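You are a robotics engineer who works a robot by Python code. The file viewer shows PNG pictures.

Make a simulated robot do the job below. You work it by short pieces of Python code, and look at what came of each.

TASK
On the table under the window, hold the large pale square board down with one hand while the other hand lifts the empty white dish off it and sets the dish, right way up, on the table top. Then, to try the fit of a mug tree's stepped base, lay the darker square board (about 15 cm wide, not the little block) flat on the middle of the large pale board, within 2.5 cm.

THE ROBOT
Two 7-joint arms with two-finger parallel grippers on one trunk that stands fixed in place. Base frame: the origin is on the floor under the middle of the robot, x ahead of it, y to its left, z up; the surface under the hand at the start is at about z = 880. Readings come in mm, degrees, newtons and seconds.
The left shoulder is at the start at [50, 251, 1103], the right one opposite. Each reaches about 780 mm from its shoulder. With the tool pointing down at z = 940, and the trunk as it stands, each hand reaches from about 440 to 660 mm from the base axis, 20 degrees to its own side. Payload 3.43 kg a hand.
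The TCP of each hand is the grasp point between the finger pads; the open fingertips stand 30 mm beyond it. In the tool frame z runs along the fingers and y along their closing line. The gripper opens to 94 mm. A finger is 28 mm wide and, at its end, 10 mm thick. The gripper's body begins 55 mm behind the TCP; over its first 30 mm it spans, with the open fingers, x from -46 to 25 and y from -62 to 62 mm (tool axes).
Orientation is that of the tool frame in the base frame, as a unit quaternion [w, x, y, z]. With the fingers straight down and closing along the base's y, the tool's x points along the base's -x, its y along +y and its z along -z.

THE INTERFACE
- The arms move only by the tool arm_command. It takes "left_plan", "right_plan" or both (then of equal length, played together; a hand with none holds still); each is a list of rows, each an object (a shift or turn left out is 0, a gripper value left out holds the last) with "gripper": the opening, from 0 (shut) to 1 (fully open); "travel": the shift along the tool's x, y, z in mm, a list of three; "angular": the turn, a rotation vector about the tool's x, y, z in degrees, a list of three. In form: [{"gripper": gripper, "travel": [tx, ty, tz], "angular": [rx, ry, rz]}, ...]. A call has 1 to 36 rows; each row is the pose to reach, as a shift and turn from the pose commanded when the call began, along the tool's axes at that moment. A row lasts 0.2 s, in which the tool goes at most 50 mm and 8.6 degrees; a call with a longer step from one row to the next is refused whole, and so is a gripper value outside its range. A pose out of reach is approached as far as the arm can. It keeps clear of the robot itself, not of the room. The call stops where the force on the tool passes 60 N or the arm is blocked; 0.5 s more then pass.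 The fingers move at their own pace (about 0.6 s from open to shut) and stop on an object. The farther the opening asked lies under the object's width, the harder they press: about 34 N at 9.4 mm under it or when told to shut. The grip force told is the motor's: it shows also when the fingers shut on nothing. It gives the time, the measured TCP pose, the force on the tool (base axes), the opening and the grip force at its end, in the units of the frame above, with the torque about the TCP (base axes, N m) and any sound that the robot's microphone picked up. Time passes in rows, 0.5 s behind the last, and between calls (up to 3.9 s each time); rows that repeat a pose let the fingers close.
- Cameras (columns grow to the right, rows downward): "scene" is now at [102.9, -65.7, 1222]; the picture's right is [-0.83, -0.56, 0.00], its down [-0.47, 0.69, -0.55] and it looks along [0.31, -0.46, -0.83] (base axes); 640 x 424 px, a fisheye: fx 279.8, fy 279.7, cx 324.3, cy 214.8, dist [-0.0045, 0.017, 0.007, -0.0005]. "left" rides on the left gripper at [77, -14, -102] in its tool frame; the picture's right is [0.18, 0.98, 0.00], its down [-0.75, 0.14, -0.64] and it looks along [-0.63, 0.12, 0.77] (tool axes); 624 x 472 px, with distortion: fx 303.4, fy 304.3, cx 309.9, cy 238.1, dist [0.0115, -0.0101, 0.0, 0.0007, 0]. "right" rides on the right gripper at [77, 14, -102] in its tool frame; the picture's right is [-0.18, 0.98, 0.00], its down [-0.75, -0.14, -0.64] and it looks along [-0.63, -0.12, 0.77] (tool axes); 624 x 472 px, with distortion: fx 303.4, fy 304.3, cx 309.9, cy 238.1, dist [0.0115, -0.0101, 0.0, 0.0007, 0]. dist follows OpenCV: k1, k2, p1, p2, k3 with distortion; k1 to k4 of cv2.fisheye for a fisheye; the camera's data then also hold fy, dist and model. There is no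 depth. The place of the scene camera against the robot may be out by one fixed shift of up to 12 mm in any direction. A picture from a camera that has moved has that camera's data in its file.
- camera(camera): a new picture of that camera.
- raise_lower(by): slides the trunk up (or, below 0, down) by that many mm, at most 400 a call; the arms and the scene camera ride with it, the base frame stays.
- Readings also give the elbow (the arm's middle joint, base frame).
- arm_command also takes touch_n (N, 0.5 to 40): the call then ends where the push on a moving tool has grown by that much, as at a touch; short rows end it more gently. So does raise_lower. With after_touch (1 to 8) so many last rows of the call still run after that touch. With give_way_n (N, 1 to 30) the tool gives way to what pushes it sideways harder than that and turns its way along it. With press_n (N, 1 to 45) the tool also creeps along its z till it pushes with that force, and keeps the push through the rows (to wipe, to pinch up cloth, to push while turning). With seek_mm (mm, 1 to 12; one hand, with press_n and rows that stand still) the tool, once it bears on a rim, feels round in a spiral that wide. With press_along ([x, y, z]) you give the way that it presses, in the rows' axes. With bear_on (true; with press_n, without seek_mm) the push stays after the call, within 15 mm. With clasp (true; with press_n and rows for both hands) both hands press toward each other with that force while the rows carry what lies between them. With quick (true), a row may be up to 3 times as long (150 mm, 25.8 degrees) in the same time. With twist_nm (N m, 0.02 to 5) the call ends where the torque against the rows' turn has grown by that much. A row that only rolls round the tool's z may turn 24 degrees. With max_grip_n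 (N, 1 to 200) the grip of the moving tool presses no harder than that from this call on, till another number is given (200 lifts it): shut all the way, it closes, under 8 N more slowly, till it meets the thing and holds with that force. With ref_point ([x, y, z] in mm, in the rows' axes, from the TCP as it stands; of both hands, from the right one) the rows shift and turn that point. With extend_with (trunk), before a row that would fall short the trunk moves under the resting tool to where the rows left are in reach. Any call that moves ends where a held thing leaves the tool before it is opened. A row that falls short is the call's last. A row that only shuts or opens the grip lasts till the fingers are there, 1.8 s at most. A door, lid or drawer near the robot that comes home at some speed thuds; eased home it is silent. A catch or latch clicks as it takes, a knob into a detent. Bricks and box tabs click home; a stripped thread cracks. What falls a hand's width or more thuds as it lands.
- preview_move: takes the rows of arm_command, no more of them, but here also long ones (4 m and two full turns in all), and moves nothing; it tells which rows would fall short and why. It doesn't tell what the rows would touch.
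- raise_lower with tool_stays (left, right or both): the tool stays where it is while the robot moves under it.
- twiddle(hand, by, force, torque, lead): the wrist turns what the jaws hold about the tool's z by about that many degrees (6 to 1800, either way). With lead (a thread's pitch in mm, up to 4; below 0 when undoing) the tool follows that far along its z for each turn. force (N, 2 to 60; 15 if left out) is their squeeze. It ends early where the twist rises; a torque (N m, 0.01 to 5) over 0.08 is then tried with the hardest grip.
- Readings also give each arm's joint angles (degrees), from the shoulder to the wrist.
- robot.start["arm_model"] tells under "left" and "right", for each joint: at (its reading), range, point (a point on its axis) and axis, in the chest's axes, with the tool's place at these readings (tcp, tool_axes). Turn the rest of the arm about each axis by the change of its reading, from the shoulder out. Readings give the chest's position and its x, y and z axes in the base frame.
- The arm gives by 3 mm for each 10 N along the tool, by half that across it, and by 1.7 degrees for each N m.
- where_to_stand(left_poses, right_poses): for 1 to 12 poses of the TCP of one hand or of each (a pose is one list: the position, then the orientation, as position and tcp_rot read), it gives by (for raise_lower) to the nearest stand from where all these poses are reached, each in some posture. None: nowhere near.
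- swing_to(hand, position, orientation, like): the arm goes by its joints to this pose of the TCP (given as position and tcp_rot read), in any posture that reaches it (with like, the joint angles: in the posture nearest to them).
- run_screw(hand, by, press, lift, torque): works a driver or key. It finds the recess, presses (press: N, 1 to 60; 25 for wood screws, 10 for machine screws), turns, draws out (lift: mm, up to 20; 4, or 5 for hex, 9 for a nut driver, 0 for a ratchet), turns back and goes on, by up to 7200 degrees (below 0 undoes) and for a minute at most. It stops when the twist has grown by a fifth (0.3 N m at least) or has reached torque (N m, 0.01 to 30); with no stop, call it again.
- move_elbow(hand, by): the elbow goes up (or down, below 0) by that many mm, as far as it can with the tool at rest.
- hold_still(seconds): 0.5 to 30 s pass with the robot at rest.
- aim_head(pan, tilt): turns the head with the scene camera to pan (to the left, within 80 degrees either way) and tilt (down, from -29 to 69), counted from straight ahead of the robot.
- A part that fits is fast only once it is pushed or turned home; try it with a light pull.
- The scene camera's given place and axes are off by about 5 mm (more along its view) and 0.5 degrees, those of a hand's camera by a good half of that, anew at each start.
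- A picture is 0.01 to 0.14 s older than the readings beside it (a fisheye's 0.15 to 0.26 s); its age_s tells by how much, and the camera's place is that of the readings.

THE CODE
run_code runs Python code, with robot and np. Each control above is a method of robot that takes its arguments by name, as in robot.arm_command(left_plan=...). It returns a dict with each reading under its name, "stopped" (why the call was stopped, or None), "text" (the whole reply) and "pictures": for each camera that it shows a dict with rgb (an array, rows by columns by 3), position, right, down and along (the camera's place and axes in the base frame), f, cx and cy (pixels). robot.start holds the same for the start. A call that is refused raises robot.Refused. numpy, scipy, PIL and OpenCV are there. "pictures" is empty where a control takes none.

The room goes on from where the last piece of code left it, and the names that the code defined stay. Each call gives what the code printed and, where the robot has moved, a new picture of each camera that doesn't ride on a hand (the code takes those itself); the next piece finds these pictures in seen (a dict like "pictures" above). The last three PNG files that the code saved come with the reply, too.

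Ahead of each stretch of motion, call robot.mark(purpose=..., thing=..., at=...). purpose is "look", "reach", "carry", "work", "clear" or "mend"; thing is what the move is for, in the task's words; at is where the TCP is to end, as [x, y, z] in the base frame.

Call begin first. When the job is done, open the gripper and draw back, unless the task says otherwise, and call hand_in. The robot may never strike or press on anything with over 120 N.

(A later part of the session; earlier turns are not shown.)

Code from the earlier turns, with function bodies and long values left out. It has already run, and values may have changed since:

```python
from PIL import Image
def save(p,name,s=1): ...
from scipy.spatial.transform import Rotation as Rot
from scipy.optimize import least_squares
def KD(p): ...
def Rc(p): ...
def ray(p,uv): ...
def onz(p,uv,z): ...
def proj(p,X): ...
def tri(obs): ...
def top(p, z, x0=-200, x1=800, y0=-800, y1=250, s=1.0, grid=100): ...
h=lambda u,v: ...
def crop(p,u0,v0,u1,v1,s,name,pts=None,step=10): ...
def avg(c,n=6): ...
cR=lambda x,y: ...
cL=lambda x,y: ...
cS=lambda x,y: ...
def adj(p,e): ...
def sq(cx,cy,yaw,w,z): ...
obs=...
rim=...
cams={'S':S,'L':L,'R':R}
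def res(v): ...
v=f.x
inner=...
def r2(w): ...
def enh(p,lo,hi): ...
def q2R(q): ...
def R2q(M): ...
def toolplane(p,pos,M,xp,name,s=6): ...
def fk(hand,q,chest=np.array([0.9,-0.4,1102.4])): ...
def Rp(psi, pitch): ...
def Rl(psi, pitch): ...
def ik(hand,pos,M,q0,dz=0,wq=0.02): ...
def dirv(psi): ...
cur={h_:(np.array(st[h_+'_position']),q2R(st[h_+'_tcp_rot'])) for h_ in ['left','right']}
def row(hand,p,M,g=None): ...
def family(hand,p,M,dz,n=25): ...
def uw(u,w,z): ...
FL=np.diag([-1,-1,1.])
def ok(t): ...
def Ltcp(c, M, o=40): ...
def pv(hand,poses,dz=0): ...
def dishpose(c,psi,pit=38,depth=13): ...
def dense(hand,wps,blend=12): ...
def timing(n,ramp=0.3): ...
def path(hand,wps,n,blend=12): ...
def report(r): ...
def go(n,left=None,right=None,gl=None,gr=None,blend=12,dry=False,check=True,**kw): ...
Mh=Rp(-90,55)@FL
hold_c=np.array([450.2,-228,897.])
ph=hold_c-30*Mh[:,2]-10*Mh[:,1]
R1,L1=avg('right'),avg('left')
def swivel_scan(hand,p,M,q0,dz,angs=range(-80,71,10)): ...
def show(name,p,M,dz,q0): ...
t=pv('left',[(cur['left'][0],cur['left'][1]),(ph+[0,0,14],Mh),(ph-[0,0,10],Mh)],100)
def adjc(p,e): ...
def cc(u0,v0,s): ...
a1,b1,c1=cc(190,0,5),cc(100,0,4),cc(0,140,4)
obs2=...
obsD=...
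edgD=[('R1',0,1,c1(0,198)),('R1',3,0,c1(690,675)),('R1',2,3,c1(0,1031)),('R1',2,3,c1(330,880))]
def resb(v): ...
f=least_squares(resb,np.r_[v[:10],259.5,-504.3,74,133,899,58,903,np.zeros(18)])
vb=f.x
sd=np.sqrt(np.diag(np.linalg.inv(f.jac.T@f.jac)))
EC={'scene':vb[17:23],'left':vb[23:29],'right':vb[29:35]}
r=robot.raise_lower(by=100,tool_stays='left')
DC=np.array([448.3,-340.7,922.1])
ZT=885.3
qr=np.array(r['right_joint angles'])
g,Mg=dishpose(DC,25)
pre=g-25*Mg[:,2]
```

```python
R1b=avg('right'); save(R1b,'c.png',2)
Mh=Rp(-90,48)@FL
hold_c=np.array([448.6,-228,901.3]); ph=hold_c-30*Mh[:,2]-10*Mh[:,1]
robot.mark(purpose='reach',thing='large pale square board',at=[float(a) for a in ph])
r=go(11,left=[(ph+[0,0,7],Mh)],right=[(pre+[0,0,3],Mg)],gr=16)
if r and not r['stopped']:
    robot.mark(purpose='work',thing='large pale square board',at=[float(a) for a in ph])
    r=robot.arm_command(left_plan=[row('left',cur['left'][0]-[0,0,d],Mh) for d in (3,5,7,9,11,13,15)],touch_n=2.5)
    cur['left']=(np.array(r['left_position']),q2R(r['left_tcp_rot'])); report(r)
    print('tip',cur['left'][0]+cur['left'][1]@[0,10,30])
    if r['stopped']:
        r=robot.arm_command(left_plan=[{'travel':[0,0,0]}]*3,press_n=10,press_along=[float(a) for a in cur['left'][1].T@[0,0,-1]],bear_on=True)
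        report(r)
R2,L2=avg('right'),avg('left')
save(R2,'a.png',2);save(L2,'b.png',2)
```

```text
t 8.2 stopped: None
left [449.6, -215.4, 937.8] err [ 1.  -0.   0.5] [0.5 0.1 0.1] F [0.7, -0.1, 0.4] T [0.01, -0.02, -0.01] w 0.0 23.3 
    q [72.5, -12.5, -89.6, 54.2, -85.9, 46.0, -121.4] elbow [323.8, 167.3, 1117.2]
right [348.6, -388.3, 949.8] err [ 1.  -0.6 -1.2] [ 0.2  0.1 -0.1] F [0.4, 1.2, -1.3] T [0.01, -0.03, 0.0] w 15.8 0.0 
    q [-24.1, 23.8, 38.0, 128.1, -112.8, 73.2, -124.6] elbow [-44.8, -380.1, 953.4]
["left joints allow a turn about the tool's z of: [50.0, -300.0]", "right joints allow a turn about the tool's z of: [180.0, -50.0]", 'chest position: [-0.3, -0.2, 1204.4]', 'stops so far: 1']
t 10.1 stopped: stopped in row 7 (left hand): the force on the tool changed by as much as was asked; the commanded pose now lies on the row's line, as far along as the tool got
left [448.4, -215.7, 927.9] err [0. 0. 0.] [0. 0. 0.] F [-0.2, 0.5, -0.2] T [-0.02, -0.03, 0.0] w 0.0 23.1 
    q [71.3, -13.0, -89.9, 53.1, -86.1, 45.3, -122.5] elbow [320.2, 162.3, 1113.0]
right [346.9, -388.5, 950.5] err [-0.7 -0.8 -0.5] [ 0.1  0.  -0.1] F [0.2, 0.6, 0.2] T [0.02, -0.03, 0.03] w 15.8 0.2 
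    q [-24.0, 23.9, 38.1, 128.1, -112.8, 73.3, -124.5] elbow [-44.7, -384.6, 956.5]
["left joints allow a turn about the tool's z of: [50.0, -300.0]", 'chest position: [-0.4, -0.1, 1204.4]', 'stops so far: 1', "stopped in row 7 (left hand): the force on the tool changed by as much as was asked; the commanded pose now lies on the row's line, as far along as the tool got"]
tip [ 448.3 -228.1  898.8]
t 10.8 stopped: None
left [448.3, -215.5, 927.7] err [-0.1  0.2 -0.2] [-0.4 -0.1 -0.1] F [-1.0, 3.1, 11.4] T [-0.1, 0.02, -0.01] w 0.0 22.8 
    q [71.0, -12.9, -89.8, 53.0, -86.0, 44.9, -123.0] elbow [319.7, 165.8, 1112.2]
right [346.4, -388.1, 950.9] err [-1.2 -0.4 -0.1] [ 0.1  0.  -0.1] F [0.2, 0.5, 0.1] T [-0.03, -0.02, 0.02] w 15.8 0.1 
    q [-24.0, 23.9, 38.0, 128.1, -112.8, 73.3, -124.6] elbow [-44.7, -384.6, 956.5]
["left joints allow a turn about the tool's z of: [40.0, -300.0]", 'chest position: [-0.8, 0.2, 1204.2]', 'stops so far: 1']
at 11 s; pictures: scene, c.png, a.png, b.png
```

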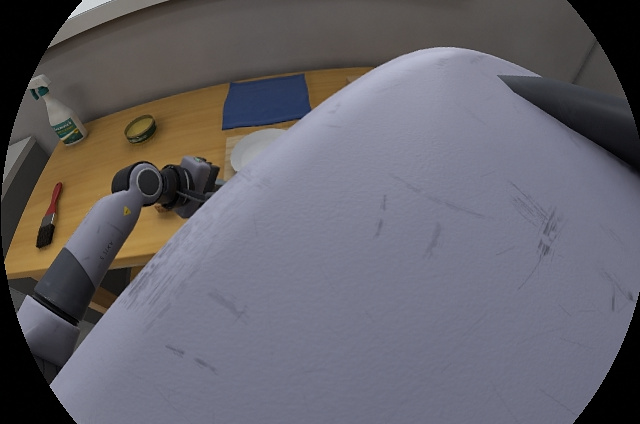

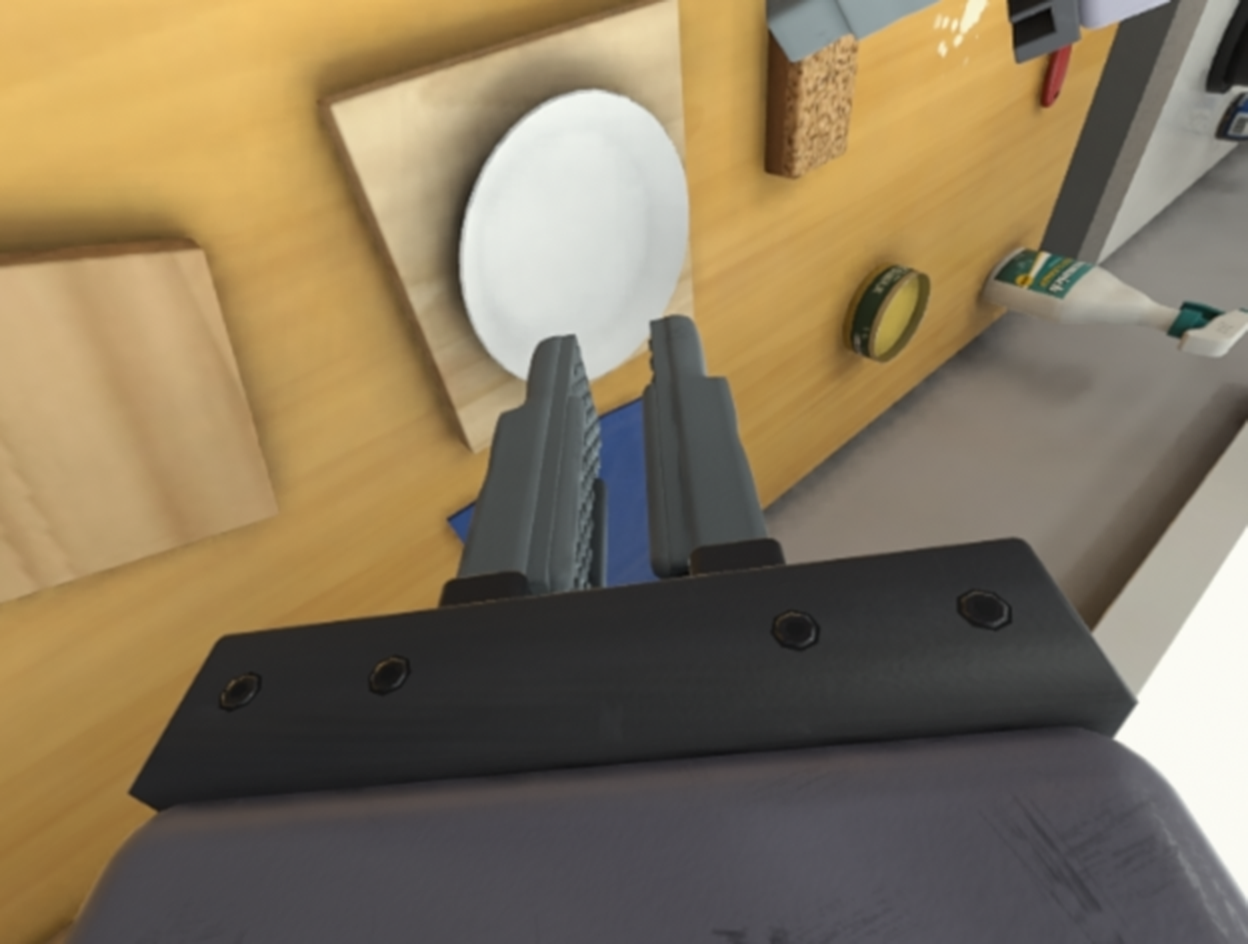

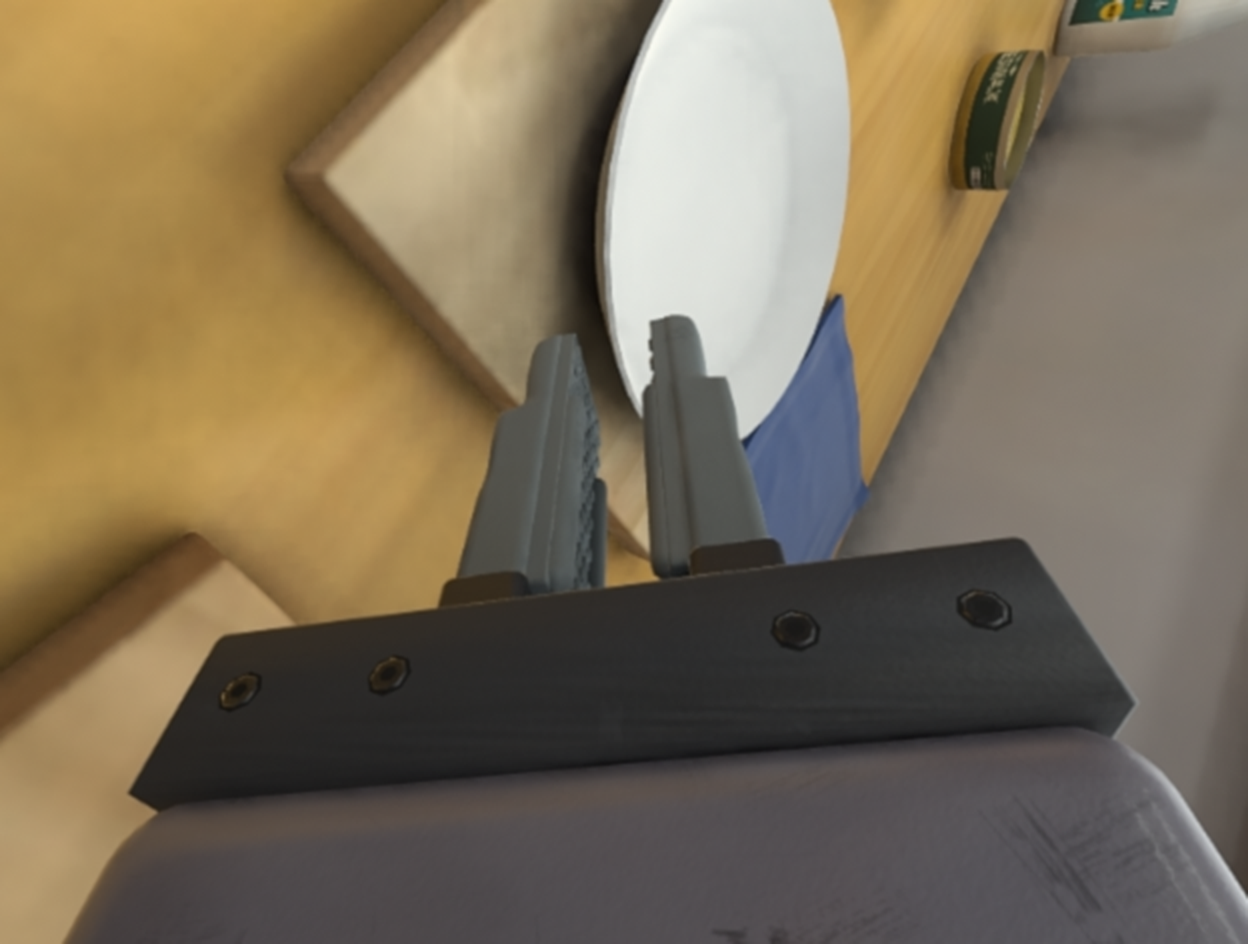

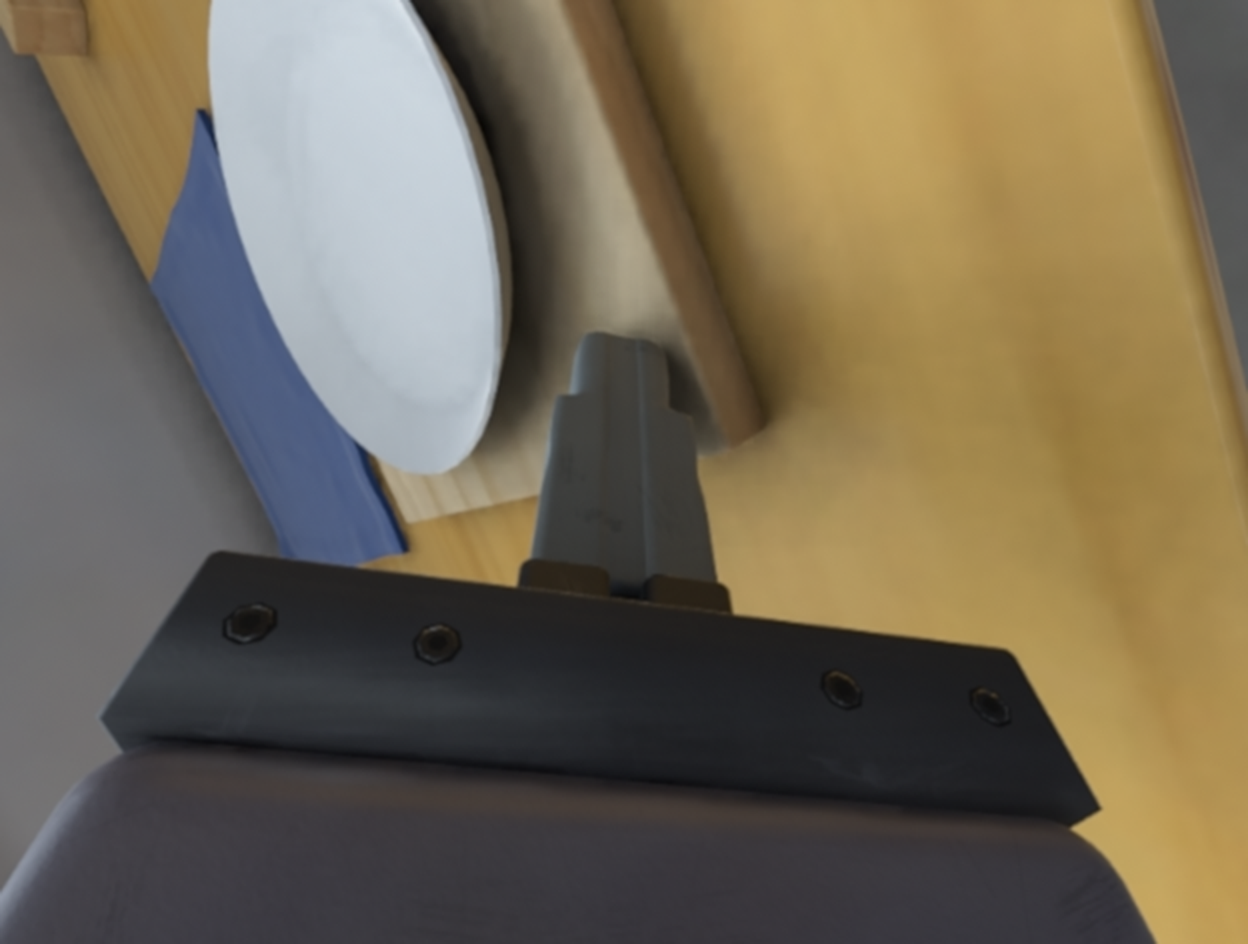

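```python
def circ(rr,z,n=60): 
    a=np.linspace(0,2*np.pi,n,endpoint=False); return np.c_[DC[0]+rr*np.cos(a),DC[1]+rr*np.sin(a),np.full(n,z)]
R2a,L2a=adjc(R2,EC['right']),adjc(L2,EC['left'])
X=np.r_[circ(77.3,922.1),circ(58.3,908.1,30),sq(*vb[:5]),sq(*vb[:4],vb[5])]
def gam(p,g=0.6):
    q=dict(p); q['rgb']=(255*(p['rgb']/255.)**g).astype(np.uint8); return q
crop(gam(R2a),130,0,440,260,4,'a.png',proj(R2a,X))
crop(gam(L2a),90,0,400,270,4,'b.png',proj(L2a,X))
print(R2a['position'],L2a['position'])
toolplane(R2a,np.array(r['right_position']),q2R(r['right_tcp_rot']),14,'c.png')
```

```text
[ 251.3 -348.8 1026.2] [ 370.1 -161.8 1012.7]
at 11 s; pictures: a.png, b.png, c.png
```

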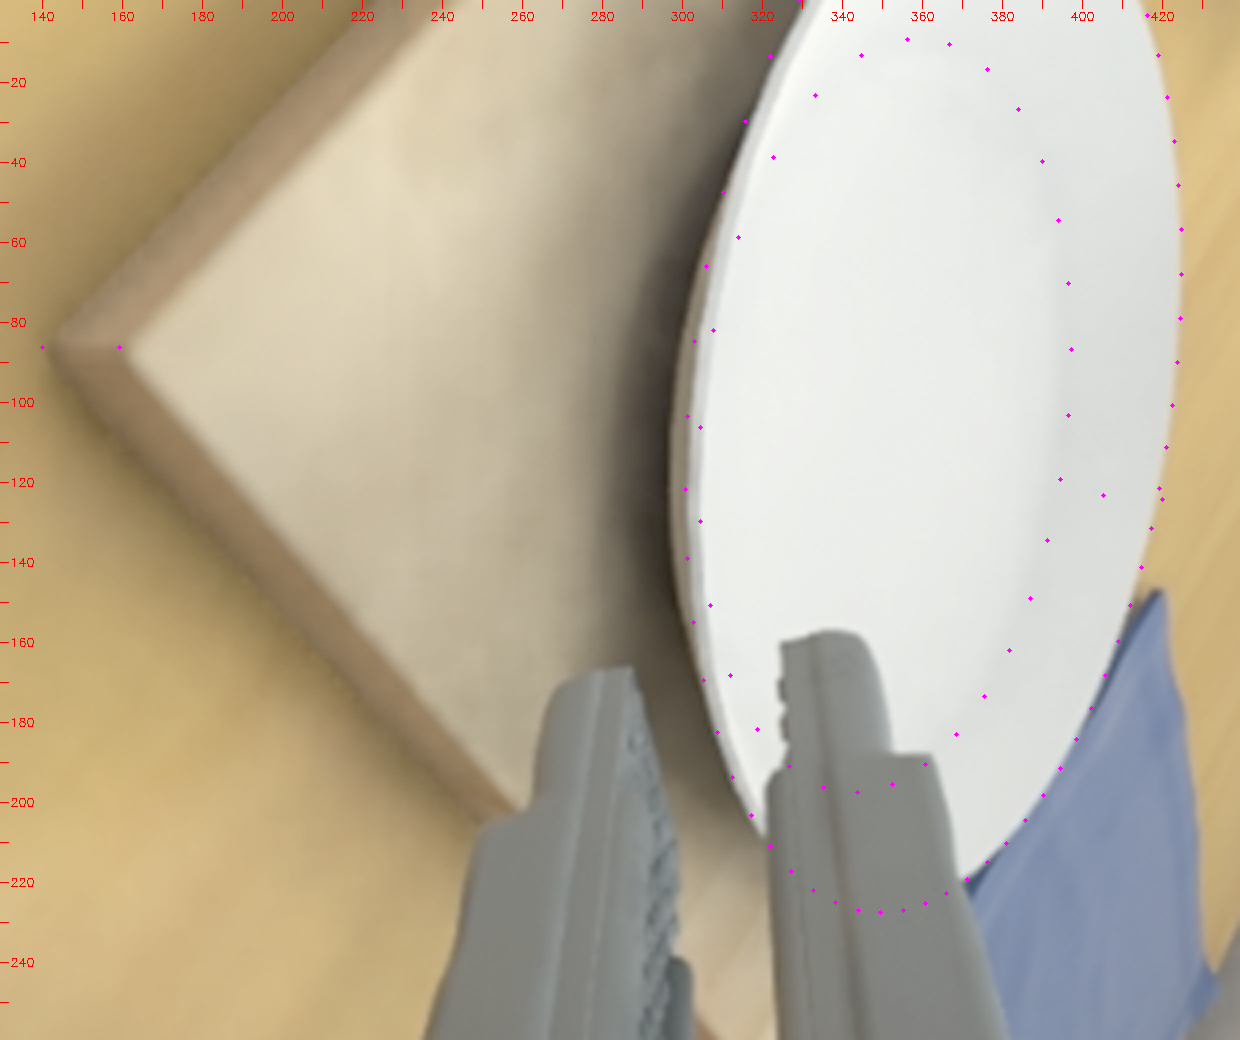

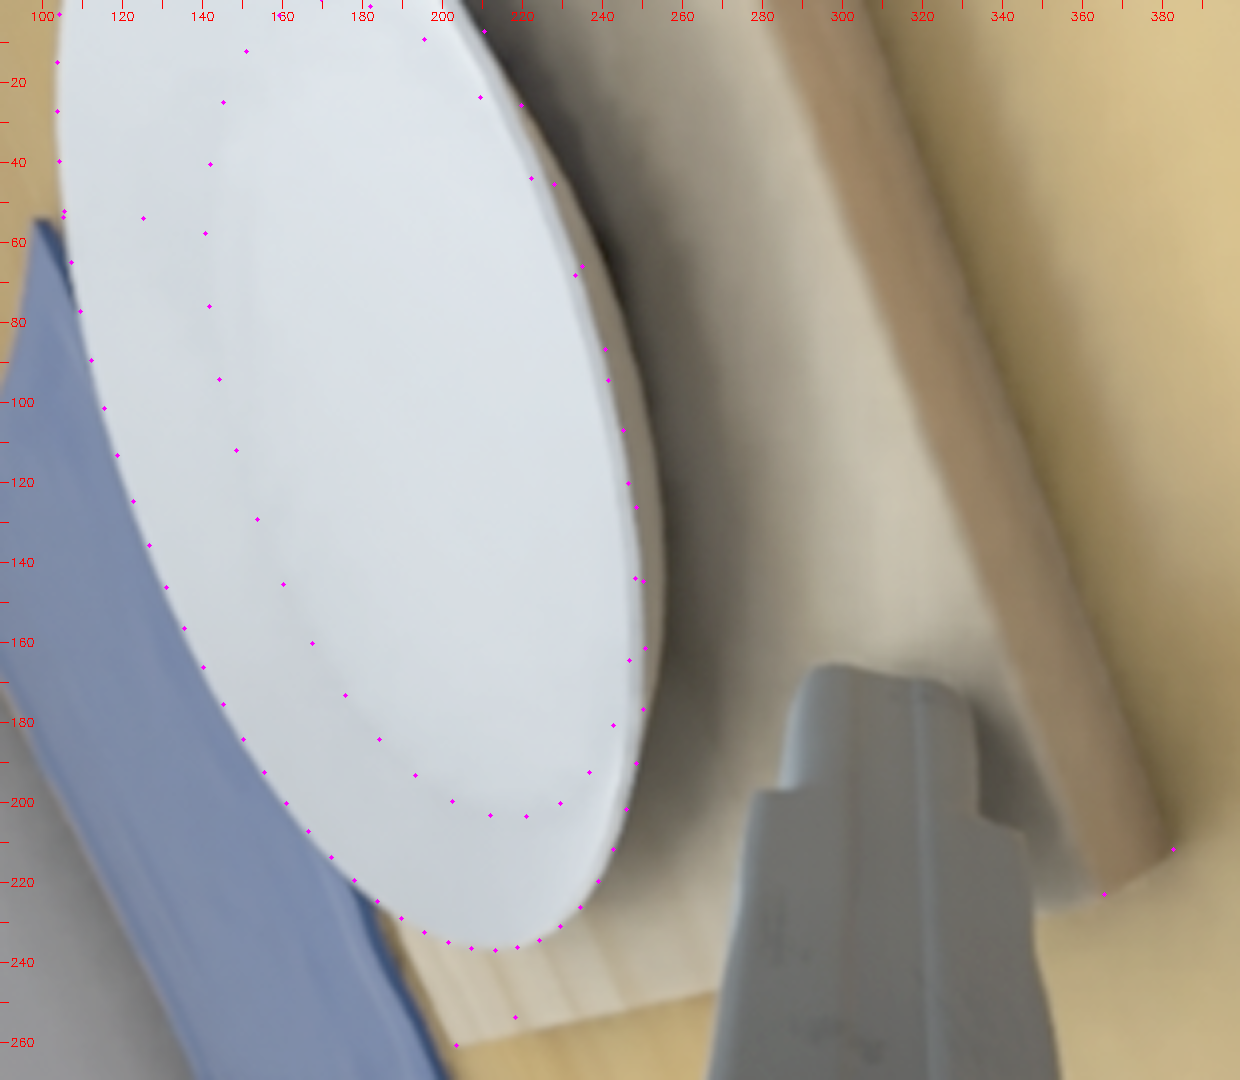

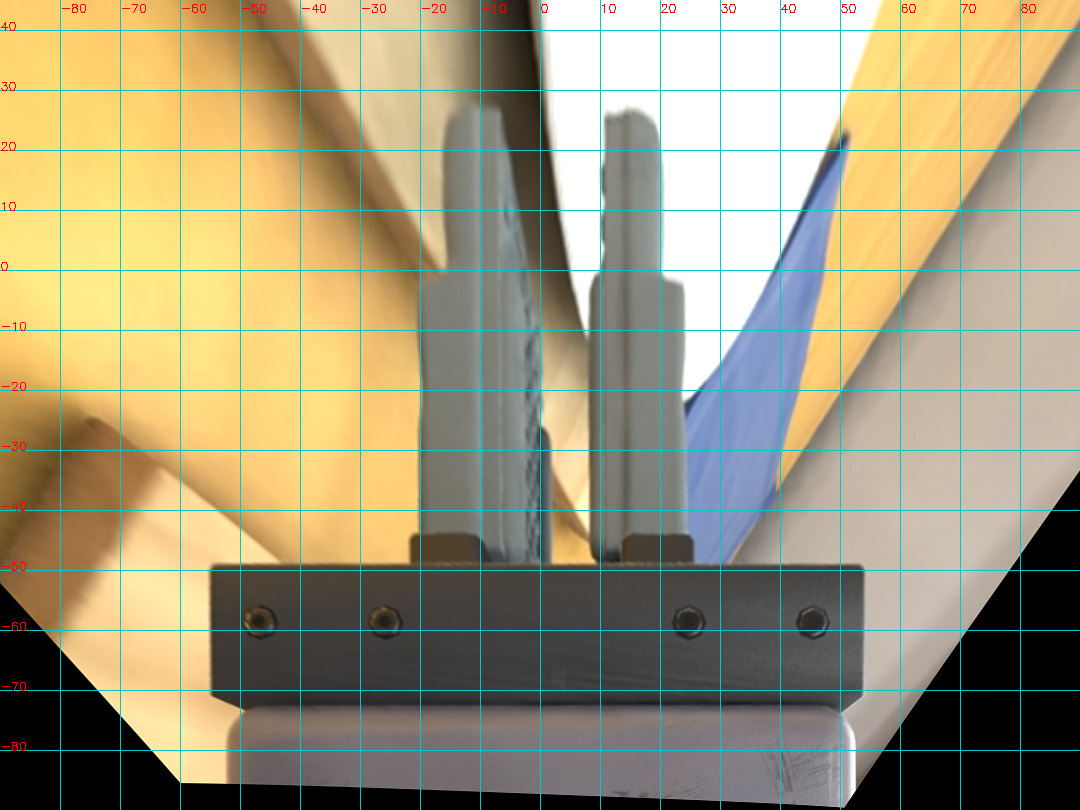

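```python
Mg=Rp(25,40); o=12.6
tipc=np.r_[(DC-66.3*dirv(25))[:2],908.3]
g=tipc-30*Mg[:,2]+Mg[:,1]*o/2
print(g,Mg[:,1],Mg.T@(cur['right'][0]-g))
robot.mark(purpose='reach',thing='white dish',at=[float(a) for a in g])
r=go(9,right=[(g-19*Mg[:,2]+Mg[:,1]*0.5,Mg),(g,Mg)],gr=o,blend=3,touch_n=4)
if r and np.linalg.norm(cur['right'][0]-g)<3:
    r=robot.arm_command(right_plan=[{'gripper':0.0}]*2); report(r)
R3,L3=avg('right',3),avg('left',3)
save(R3,'a.png',2);save(L3,'b.png',2)
```

```text
[ 371.1 -376.7  932.4] [0.6 0.3 0.8] [  0.   -2.4 -31.7]
t 13.0 stopped: None
left [448.3, -215.5, 927.7] err [-0.1  0.2 -0.2] [-0.5 -0.3 -0. ] F [-0.5, 2.4, 10.4] T [-0.06, 0.03, -0.05] w 0.0 23.0 
    q [71.0, -12.8, -89.8, 53.0, -85.9, 44.9, -123.0] elbow [320.0, 163.9, 1111.0]
right [370.2, -376.8, 932.5] err [-0.9 -0.1  0.1] [ 0.2 -0.2 -0.2] F [0.5, 0.0, 0.4] T [0.0, 0.0, 0.01] w 13.0 0.1 
    q [-20.1, 25.0, 31.1, 124.8, -118.5, 71.6, -122.3] elbow [-26.1, -386.8, 947.8]
["right joints allow a turn about the tool's z of: [150.0, -80.0]", 'chest position: [-0.8, 0.2, 1204.0]', 'stops so far: 1']
t 14.4 stopped: None
left [448.3, -215.5, 927.7] err [-0.1  0.2 -0.2] [-0.5 -0.3 -0. ] F [-1.3, 3.0, 10.8] T [-0.11, -0.01, -0.03] w 0.0 23.2 
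    q [71.0, -12.8, -89.8, 53.0, -86.0, 44.9, -123.0] elbow [320.0, 163.9, 1111.0]
right [372.4, -378.9, 931.1] err [ 1.3 -2.2 -1.3] [-0.1 -0.1 -0.3] F [0.7, 0.3, 0.5] T [-0.03, 0.01, 0.01] w 3.6 33.7 
    q [-19.9, 25.2, 31.0, 124.6, -118.6, 71.6, -122.3] elbow [-26.0, -386.3, 948.2]
["right joints allow a turn about the tool's z of: [150.0, -80.0]", 'chest position: [-0.7, 0.2, 1204.0]', 'stops so far: 1']
at 14 s; pictures: scene, a.png, b.png
```

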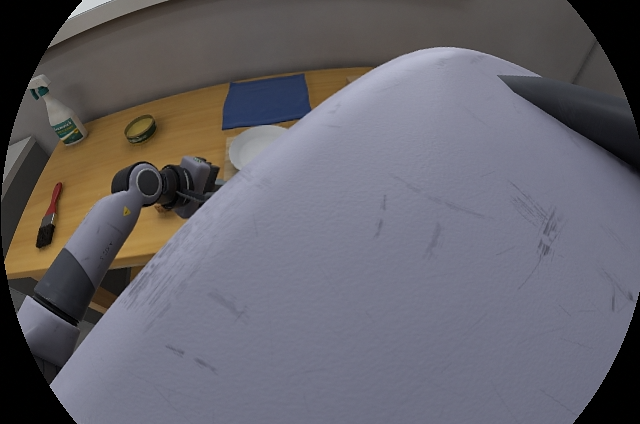

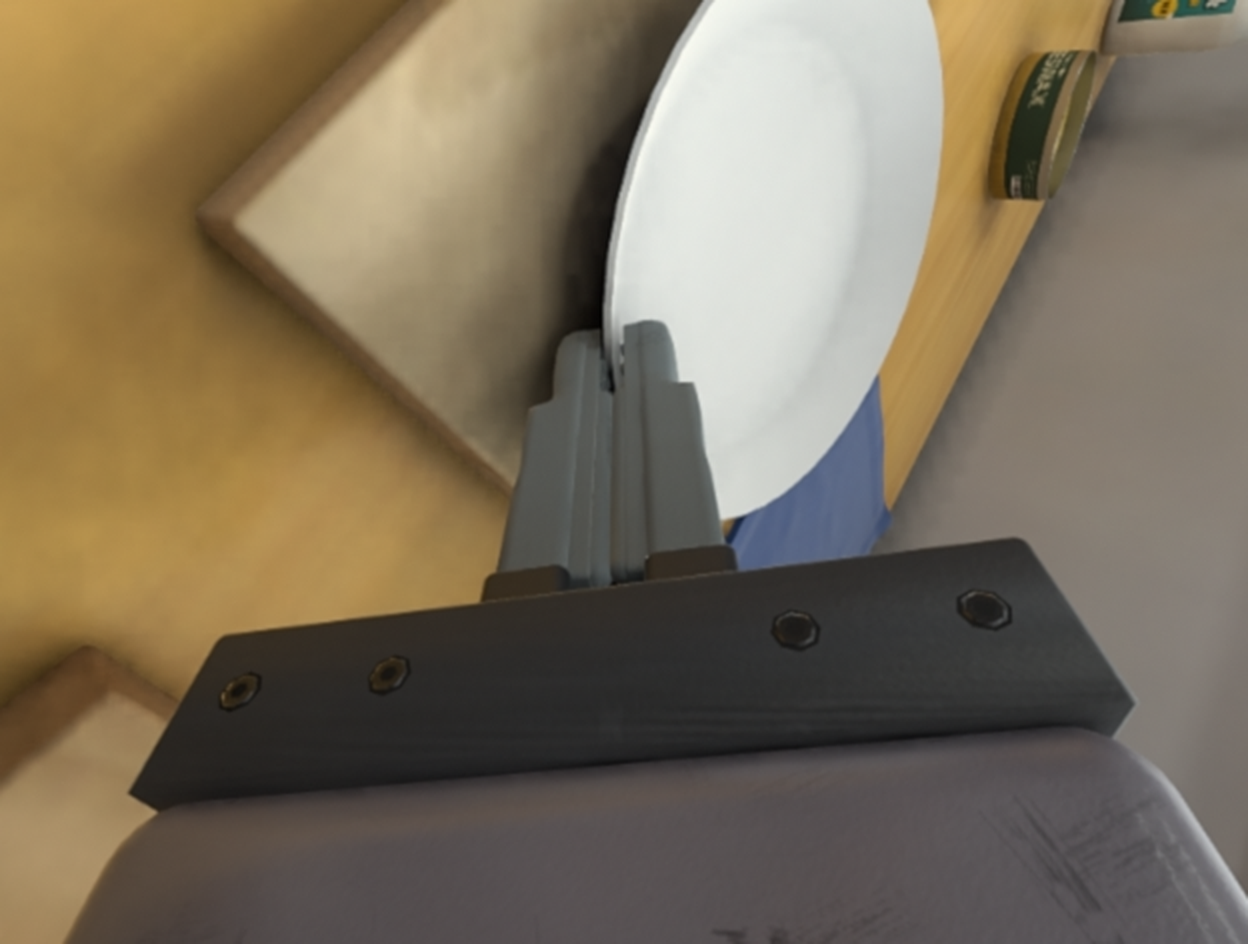

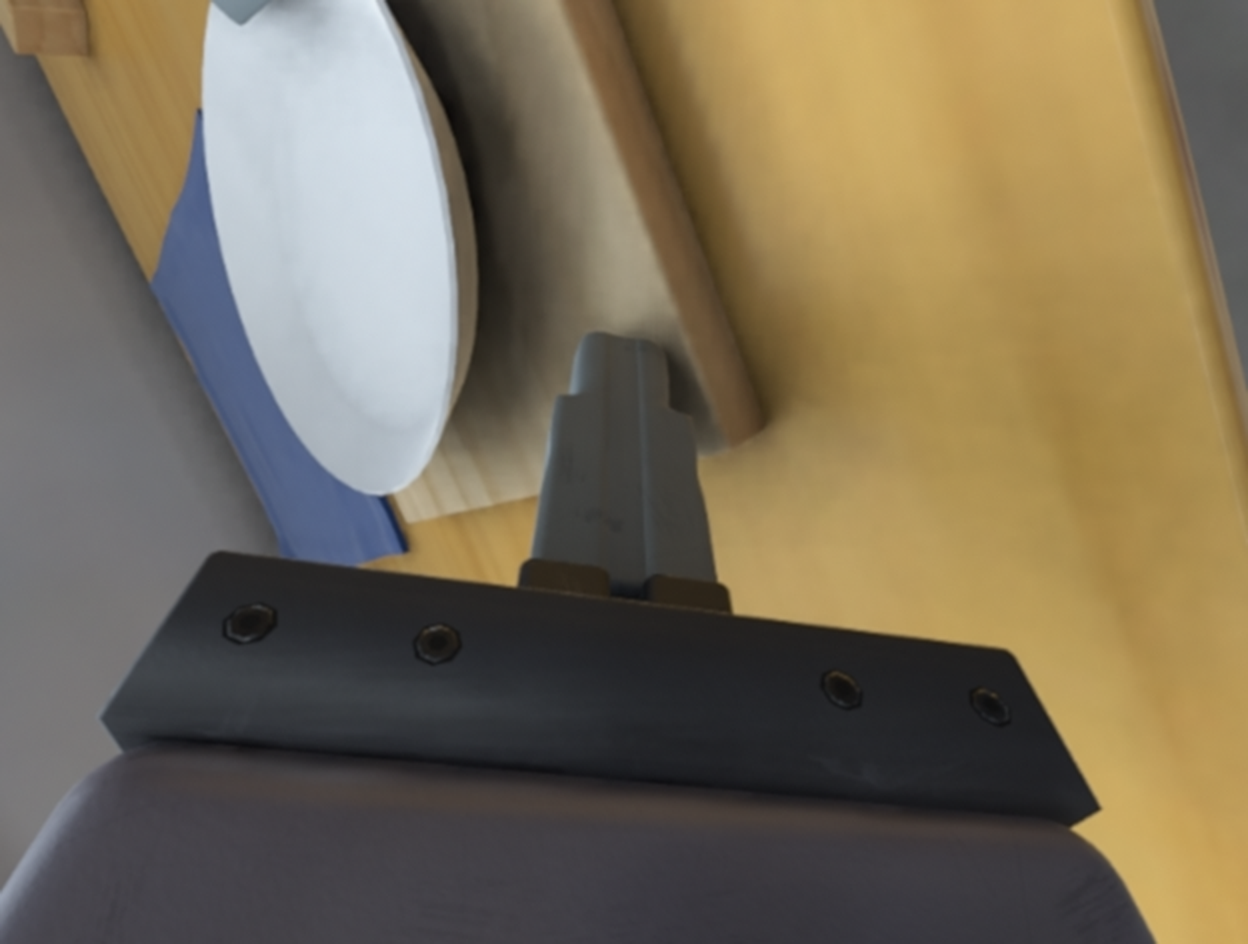

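```python
def fitrim(views,x0):
    def f(w):
        n=Rot.from_rotvec(np.radians([w[3],w[4],0])).apply([0,0,1]); r=[]
        for p,uv in views:
            d=ray(p,uv); t=((w[:3]-p['position'])@n)/(d@n); X=p['position']+d*t[:,None]
            r+=list(np.linalg.norm(X-w[:3],axis=1)-77.3)
        return r
    s=least_squares(f,np.r_[x0,0,0]); return s.x,np.abs(s.fun).max()
rR=[h(*q) for q in [(700,3),(660,72),(628,160),(608,250),(603,325),(725,519),(770,501),(830,444),(880,372),(920,270),(940,170),(943,90),(932,5)]]
rL=[h(*q) for q in [(210,8),(202,90),(210,190),(240,310),(290,420),(340,477),(385,494),(425,468),(450,400),(458,300),(448,200),(422,95),(390,5)]]
w,e=fitrim([(adjc(R3,EC['right']),rR),(adjc(L3,EC['left']),rL)],DC); print(w,e)
n=Rot.from_rotvec(np.radians([w[3],w[4],0])).apply([0,0,1])
print('far side up deg',np.degrees(np.arcsin(-n@dirv(25))),'left up',np.degrees(np.arcsin(-n@dirv(115))))
pm,Mm=np.array(r['right_position']),q2R(r['right_tcp_rot'])
d_t=Mm.T@(w[:3]-pm); n_t=Mm.T@n; print(d_t,n_t*100)
qr=np.array(r['right_joint angles'])
DT=np.array([280,-715,906.])
def dish_at(c,psi,pit=40):
    M=Rp(psi,pit); return (np.array(c)-M@d_t,M)
wp=[(g+[0,0,35],Mg),dish_at(DT+[0,0,50],-8),dish_at(DT+[0,0,8],-8)]
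for p,M in path('right',wp,6)[1:]: show('p'+str(p),p,M,100,qr)
```

```text
[ 449.2 -340.3  931.3    3.4   -5.2] 2.7134888126014545
far side up deg 6.139875014975434 left up 0.8738101595337316
[ 2.9 55.3 65.7] [ -1.8  69.4 -72. ]
p[ 326.4 -460.   964.5] 100
   -80 [  -4.   11.   58.  125. -122.  101. -135.] [  41. -323.  913.] u-edge -124 margin 14 cost 3.21
   -70 [ -12.   16.   54.  125. -117.   93. -130.] [   6. -347.  924.] u-edge -132 margin 19 cost 2.99
   -60 [ -19.   21.   52.  125. -113.   85. -127.] [ -26. -372.  941.] u-edge -137 margin 19 cost 2.81
   -50 [ -26.   26.   50.  125. -109.   76. -123.] [ -53. -397.  964.] u-edge -138 margin 19 cost 2.66
   -40 [ -34.   32.   49.  125. -106.   68. -120.] [ -74. -422.  992.] u-edge -135 margin 19 cost 2.54
   -30 [ -42.   38.   48.  125. -102.   59. -118.] [ -90. -446. 1025.] u-edge -129 margin 19 cost 2.47
   -20 [ -50.   44.   49.  125.  -99.   50. -116.] [ -99. -468. 1062.] u-edge -120 margin 16 cost 2.45
   -10 [ -60.   49.   51.  125.  -96.   41. -114.] [-101. -487. 1101.] u-edge -108 margin 6 cost 2.49
p[ 281.  -544.7  961.5] 100
   -50 [ -29.   26.   63.  115. -104.   78. -130.] [ -67. -396.  970.] u-edge -149 margin 29 cost 2.63
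   -40 [ -37.   30.   61.  115. -100.   70. -128.] [ -93. -413.  997.] u-edge -155 margin 29 cost 2.54
   -30 [ -46.   34.   60.  115.  -95.   61. -127.] [-113. -431. 1029.] u-edge -156 margin 20 cost 2.49
   -20 [ -55.   38.   59.  115.  -90.   53. -127.] [-126. -448. 1064.] u-edge -154 margin 11 cost 2.47
   -10 [ -64.   42.   60.  115.  -84.   44. -127.] [-133. -464. 1102.] u-edge -147 margin 2 cost 2.51
p[ 235.7 -629.3  958.6] 100
   -50 [ -31.   29.   72.  102. -101.   78. -136.] [ -72. -411.  982.] u-edge -142 margin 35 cost 2.53
   -40 [ -39.   31.   70.  102.  -96.   71. -135.] [ -97. -422. 1007.] u-edge -152 margin 27 cost 2.45
   -30 [ -47.   34.   68.  102.  -90.   63. -135.] [-118. -433. 1037.] u-edge -159 margin 19 cost 2.41
   -20 [ -56.   37.   66.  102.  -83.   55. -135.] [-133. -445. 1069.] u-edge -160 margin 10 cost 2.4
   -10 [ -65.   40.   65.  102.  -76.   47. -137.] [-141. -457. 1104.] u-edge -158 margin 1 cost 2.44
p[ 196.2 -702.9  949.6] 100
   -80 [  -8.   31.   86.   87. -121.   96. -150.] [  19. -420.  958.] u-edge -71 margin 19 cost 2.78
   -70 [ -16.   31.   83.   87. -114.   90. -146.] [ -13. -423.  967.] u-edge -92 margin 25 cost 2.64
   -60 [ -24.   32.   80.   87. -107.   83. -144.] [ -42. -427.  980.] u-edge -110 margin 28 cost 2.52
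   -50 [ -32.   34.   77.   87. -100.   77. -142.] [ -69. -432.  998.] u-edge -125 margin 30 cost 2.43
   -40 [ -39.   35.   74.   87.  -93.   70. -141.] [ -92. -439. 1020.] u-edge -136 margin 27 cost 2.36
   -30 [ -48.   37.   72.   87.  -86.   63. -141.] [-111. -447. 1045.] u-edge -144 margin 18 cost 2.32
   -20 [ -56.   40.   69.   87.  -78.   56. -142.] [-125. -455. 1074.] u-edge -148 margin 10 cost 2.32
   -10 [ -64.   42.   67.   87.  -70.   49. -145.] [-133. -464. 1104.] u-edge -147 margin 2 cost 2.35
p[ 194.6 -705.9  913.9] 100
   -30 [ -44.   36.   67.   83.  -86.   60. -146.] [-104. -442. 1033.] u-edge -143 margin 22 cost 2.27
   -20 [ -52.   39.   64.   83.  -78.   54. -147.] [-118. -452. 1060.] u-edge -145 margin 14 cost 2.24
   -10 [ -60.   42.   62.   83.  -69.   47. -150.] [-126. -463. 1088.] u-edge -143 margin 6 cost 2.25
   0 [ -67.   45.   60.   83.  -59.   41. -154.] [-128. -474. 1117.] u-edge -137 margin -1 cost 2.31
at 14 s; pictures: none, as the robot has not moved
```

```python
DT=np.array([292,-700,ZT+20.8])
pd_,Md=dish_at(DT,-8,45.5)
robot.mark(purpose='carry',thing='white dish',at=[float(a) for a in pd_])
wp=[(g+[0,0,42],Rp(25,43)),dish_at(DT+[0,0,50],-8,45.5),dish_at(DT+[0,0,10],-8,45.5)]
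r=go(24,right=wp,blend=14)
R4,L4=avg('right',3),avg('left',3)
save(R4,'a.png',2);save(L4,'b.png',2)
```

```text
t 19.7 stopped: None
left [448.3, -215.5, 927.7] err [-0.1  0.2 -0.2] [-0.4 -0.1  0. ] F [-1.0, 2.3, 8.7] T [-0.09, 0.01, -0.03] w 0.0 23.0 
    q [71.1, -12.8, -89.8, 53.1, -86.0, 45.0, -122.8] elbow [319.2, 165.1, 1111.5]
right [208.0, -692.0, 924.1] err [ 1.  -1.  -0.1] [ 0.  -0.2 -0.2] F [-0.6, -0.3, -0.2] T [0.02, 0.05, 0.0] w 3.6 33.8 
    q [-28.8, 32.6, 72.5, 88.6, -107.4, 77.0, -139.0] elbow [-62.1, -429.8, 991.6]
["right joints allow a turn about the tool's z of: [340.0, -30.0]", 'chest position: [-0.5, 0.6, 1204.8]', 'stops so far: 1']
at 20 s; pictures: scene, a.png, b.png
```

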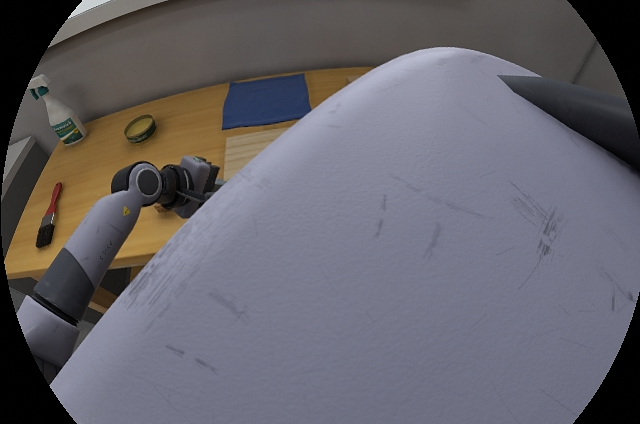

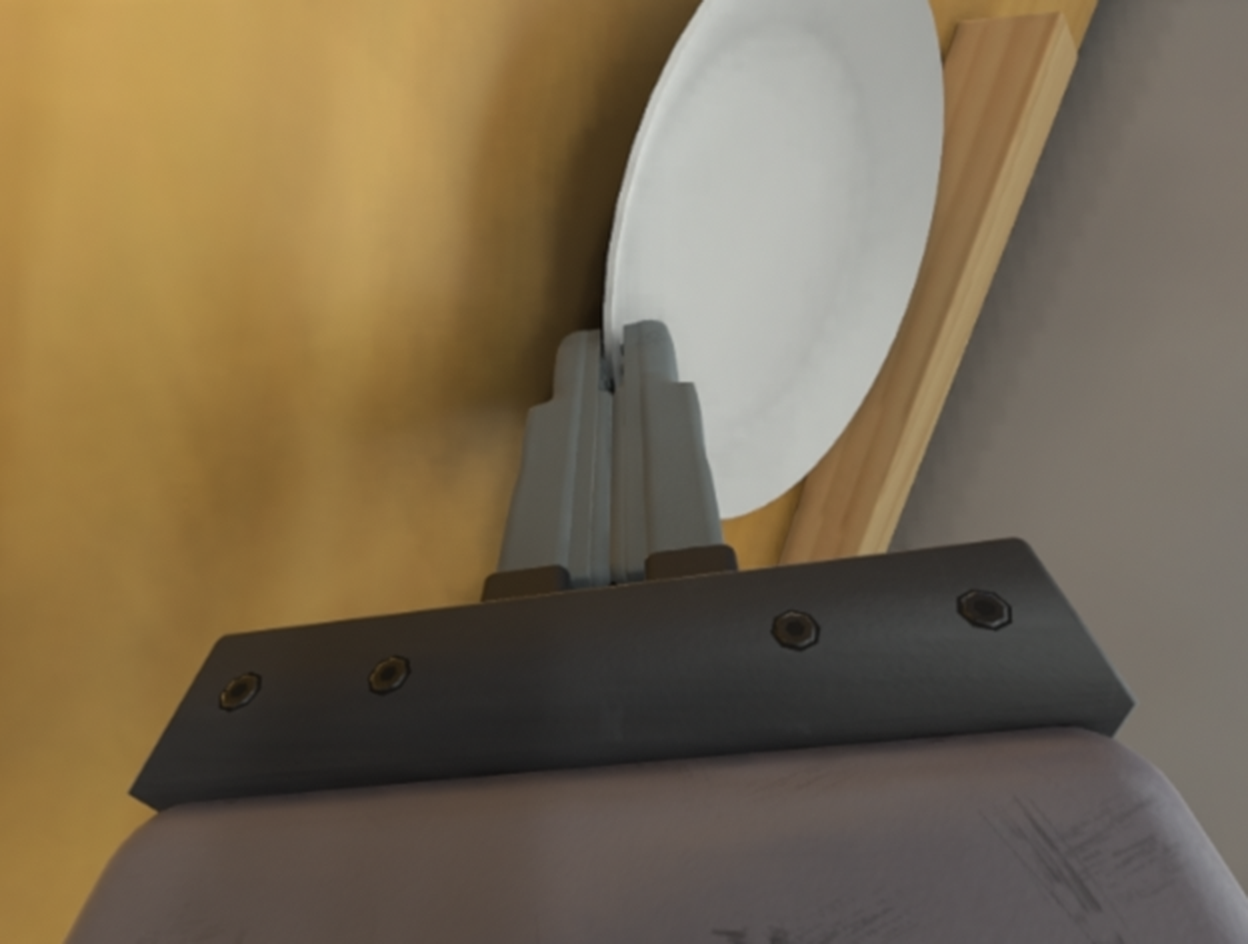

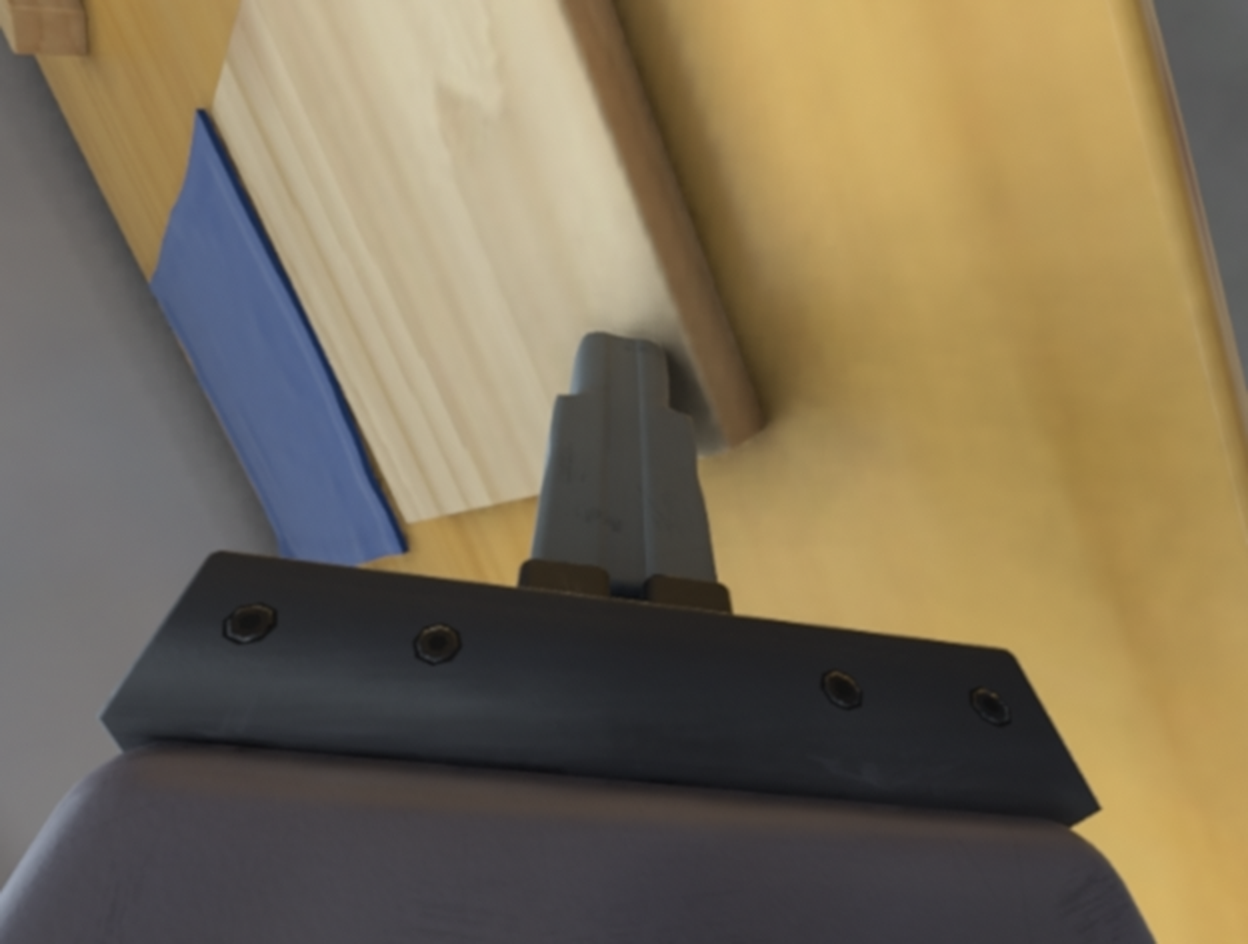

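```python
r=robot.arm_command(right_plan=[row('right',cur['right'][0]-[0,0,d],Md) for d in (3,6,8,9.5,11,12.5,14,15.5)],touch_n=2.5)
cur['right']=(np.array(r['right_position']),Md); report(r)
R5=avg('right',3); save(R5,'a.png',2)
Image.fromarray(top(adjc(R5,EC['right']),ZT,x0=-300,x1=600,y0=-1300,y1=-300)).save('b.png')
```

```text
t 22.1 stopped: stopped in row 8 (right hand): the force on the tool changed by as much as was asked; the commanded pose now lies on the row's line, as far along as the tool got
left [448.3, -215.5, 927.6] err [-0.1  0.2 -0.3] [-0.5 -0.2  0.1] F [-1.3, 1.6, 10.9] T [-0.1, 0.07, -0.01] w 0.0 23.4 
    q [71.0, -12.8, -89.8, 53.0, -85.9, 44.9, -123.0] elbow [317.5, 162.7, 1110.3]
right [205.9, -691.9, 909.2] err [0. 0. 0.] [-0.1 -0.3 -0.3] F [0.0, 1.3, 0.5] T [0.01, 0.02, 0.01] w 1.7 34.4 
    q [-28.4, 31.9, 71.4, 86.9, -107.3, 75.4, -141.0] elbow [-59.6, -424.5, 988.1]
["right joints allow a turn about the tool's z of: [340.0, -30.0]", 'chest position: [-0.6, 1.0, 1204.8]', 'stops so far: 1', "stopped in row 8 (right hand): the force on the tool changed by as much as was asked; the commanded pose now lies on the row's line, as far along as the tool got"]
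at 22 s; pictures: scene, a.png, b.png
```

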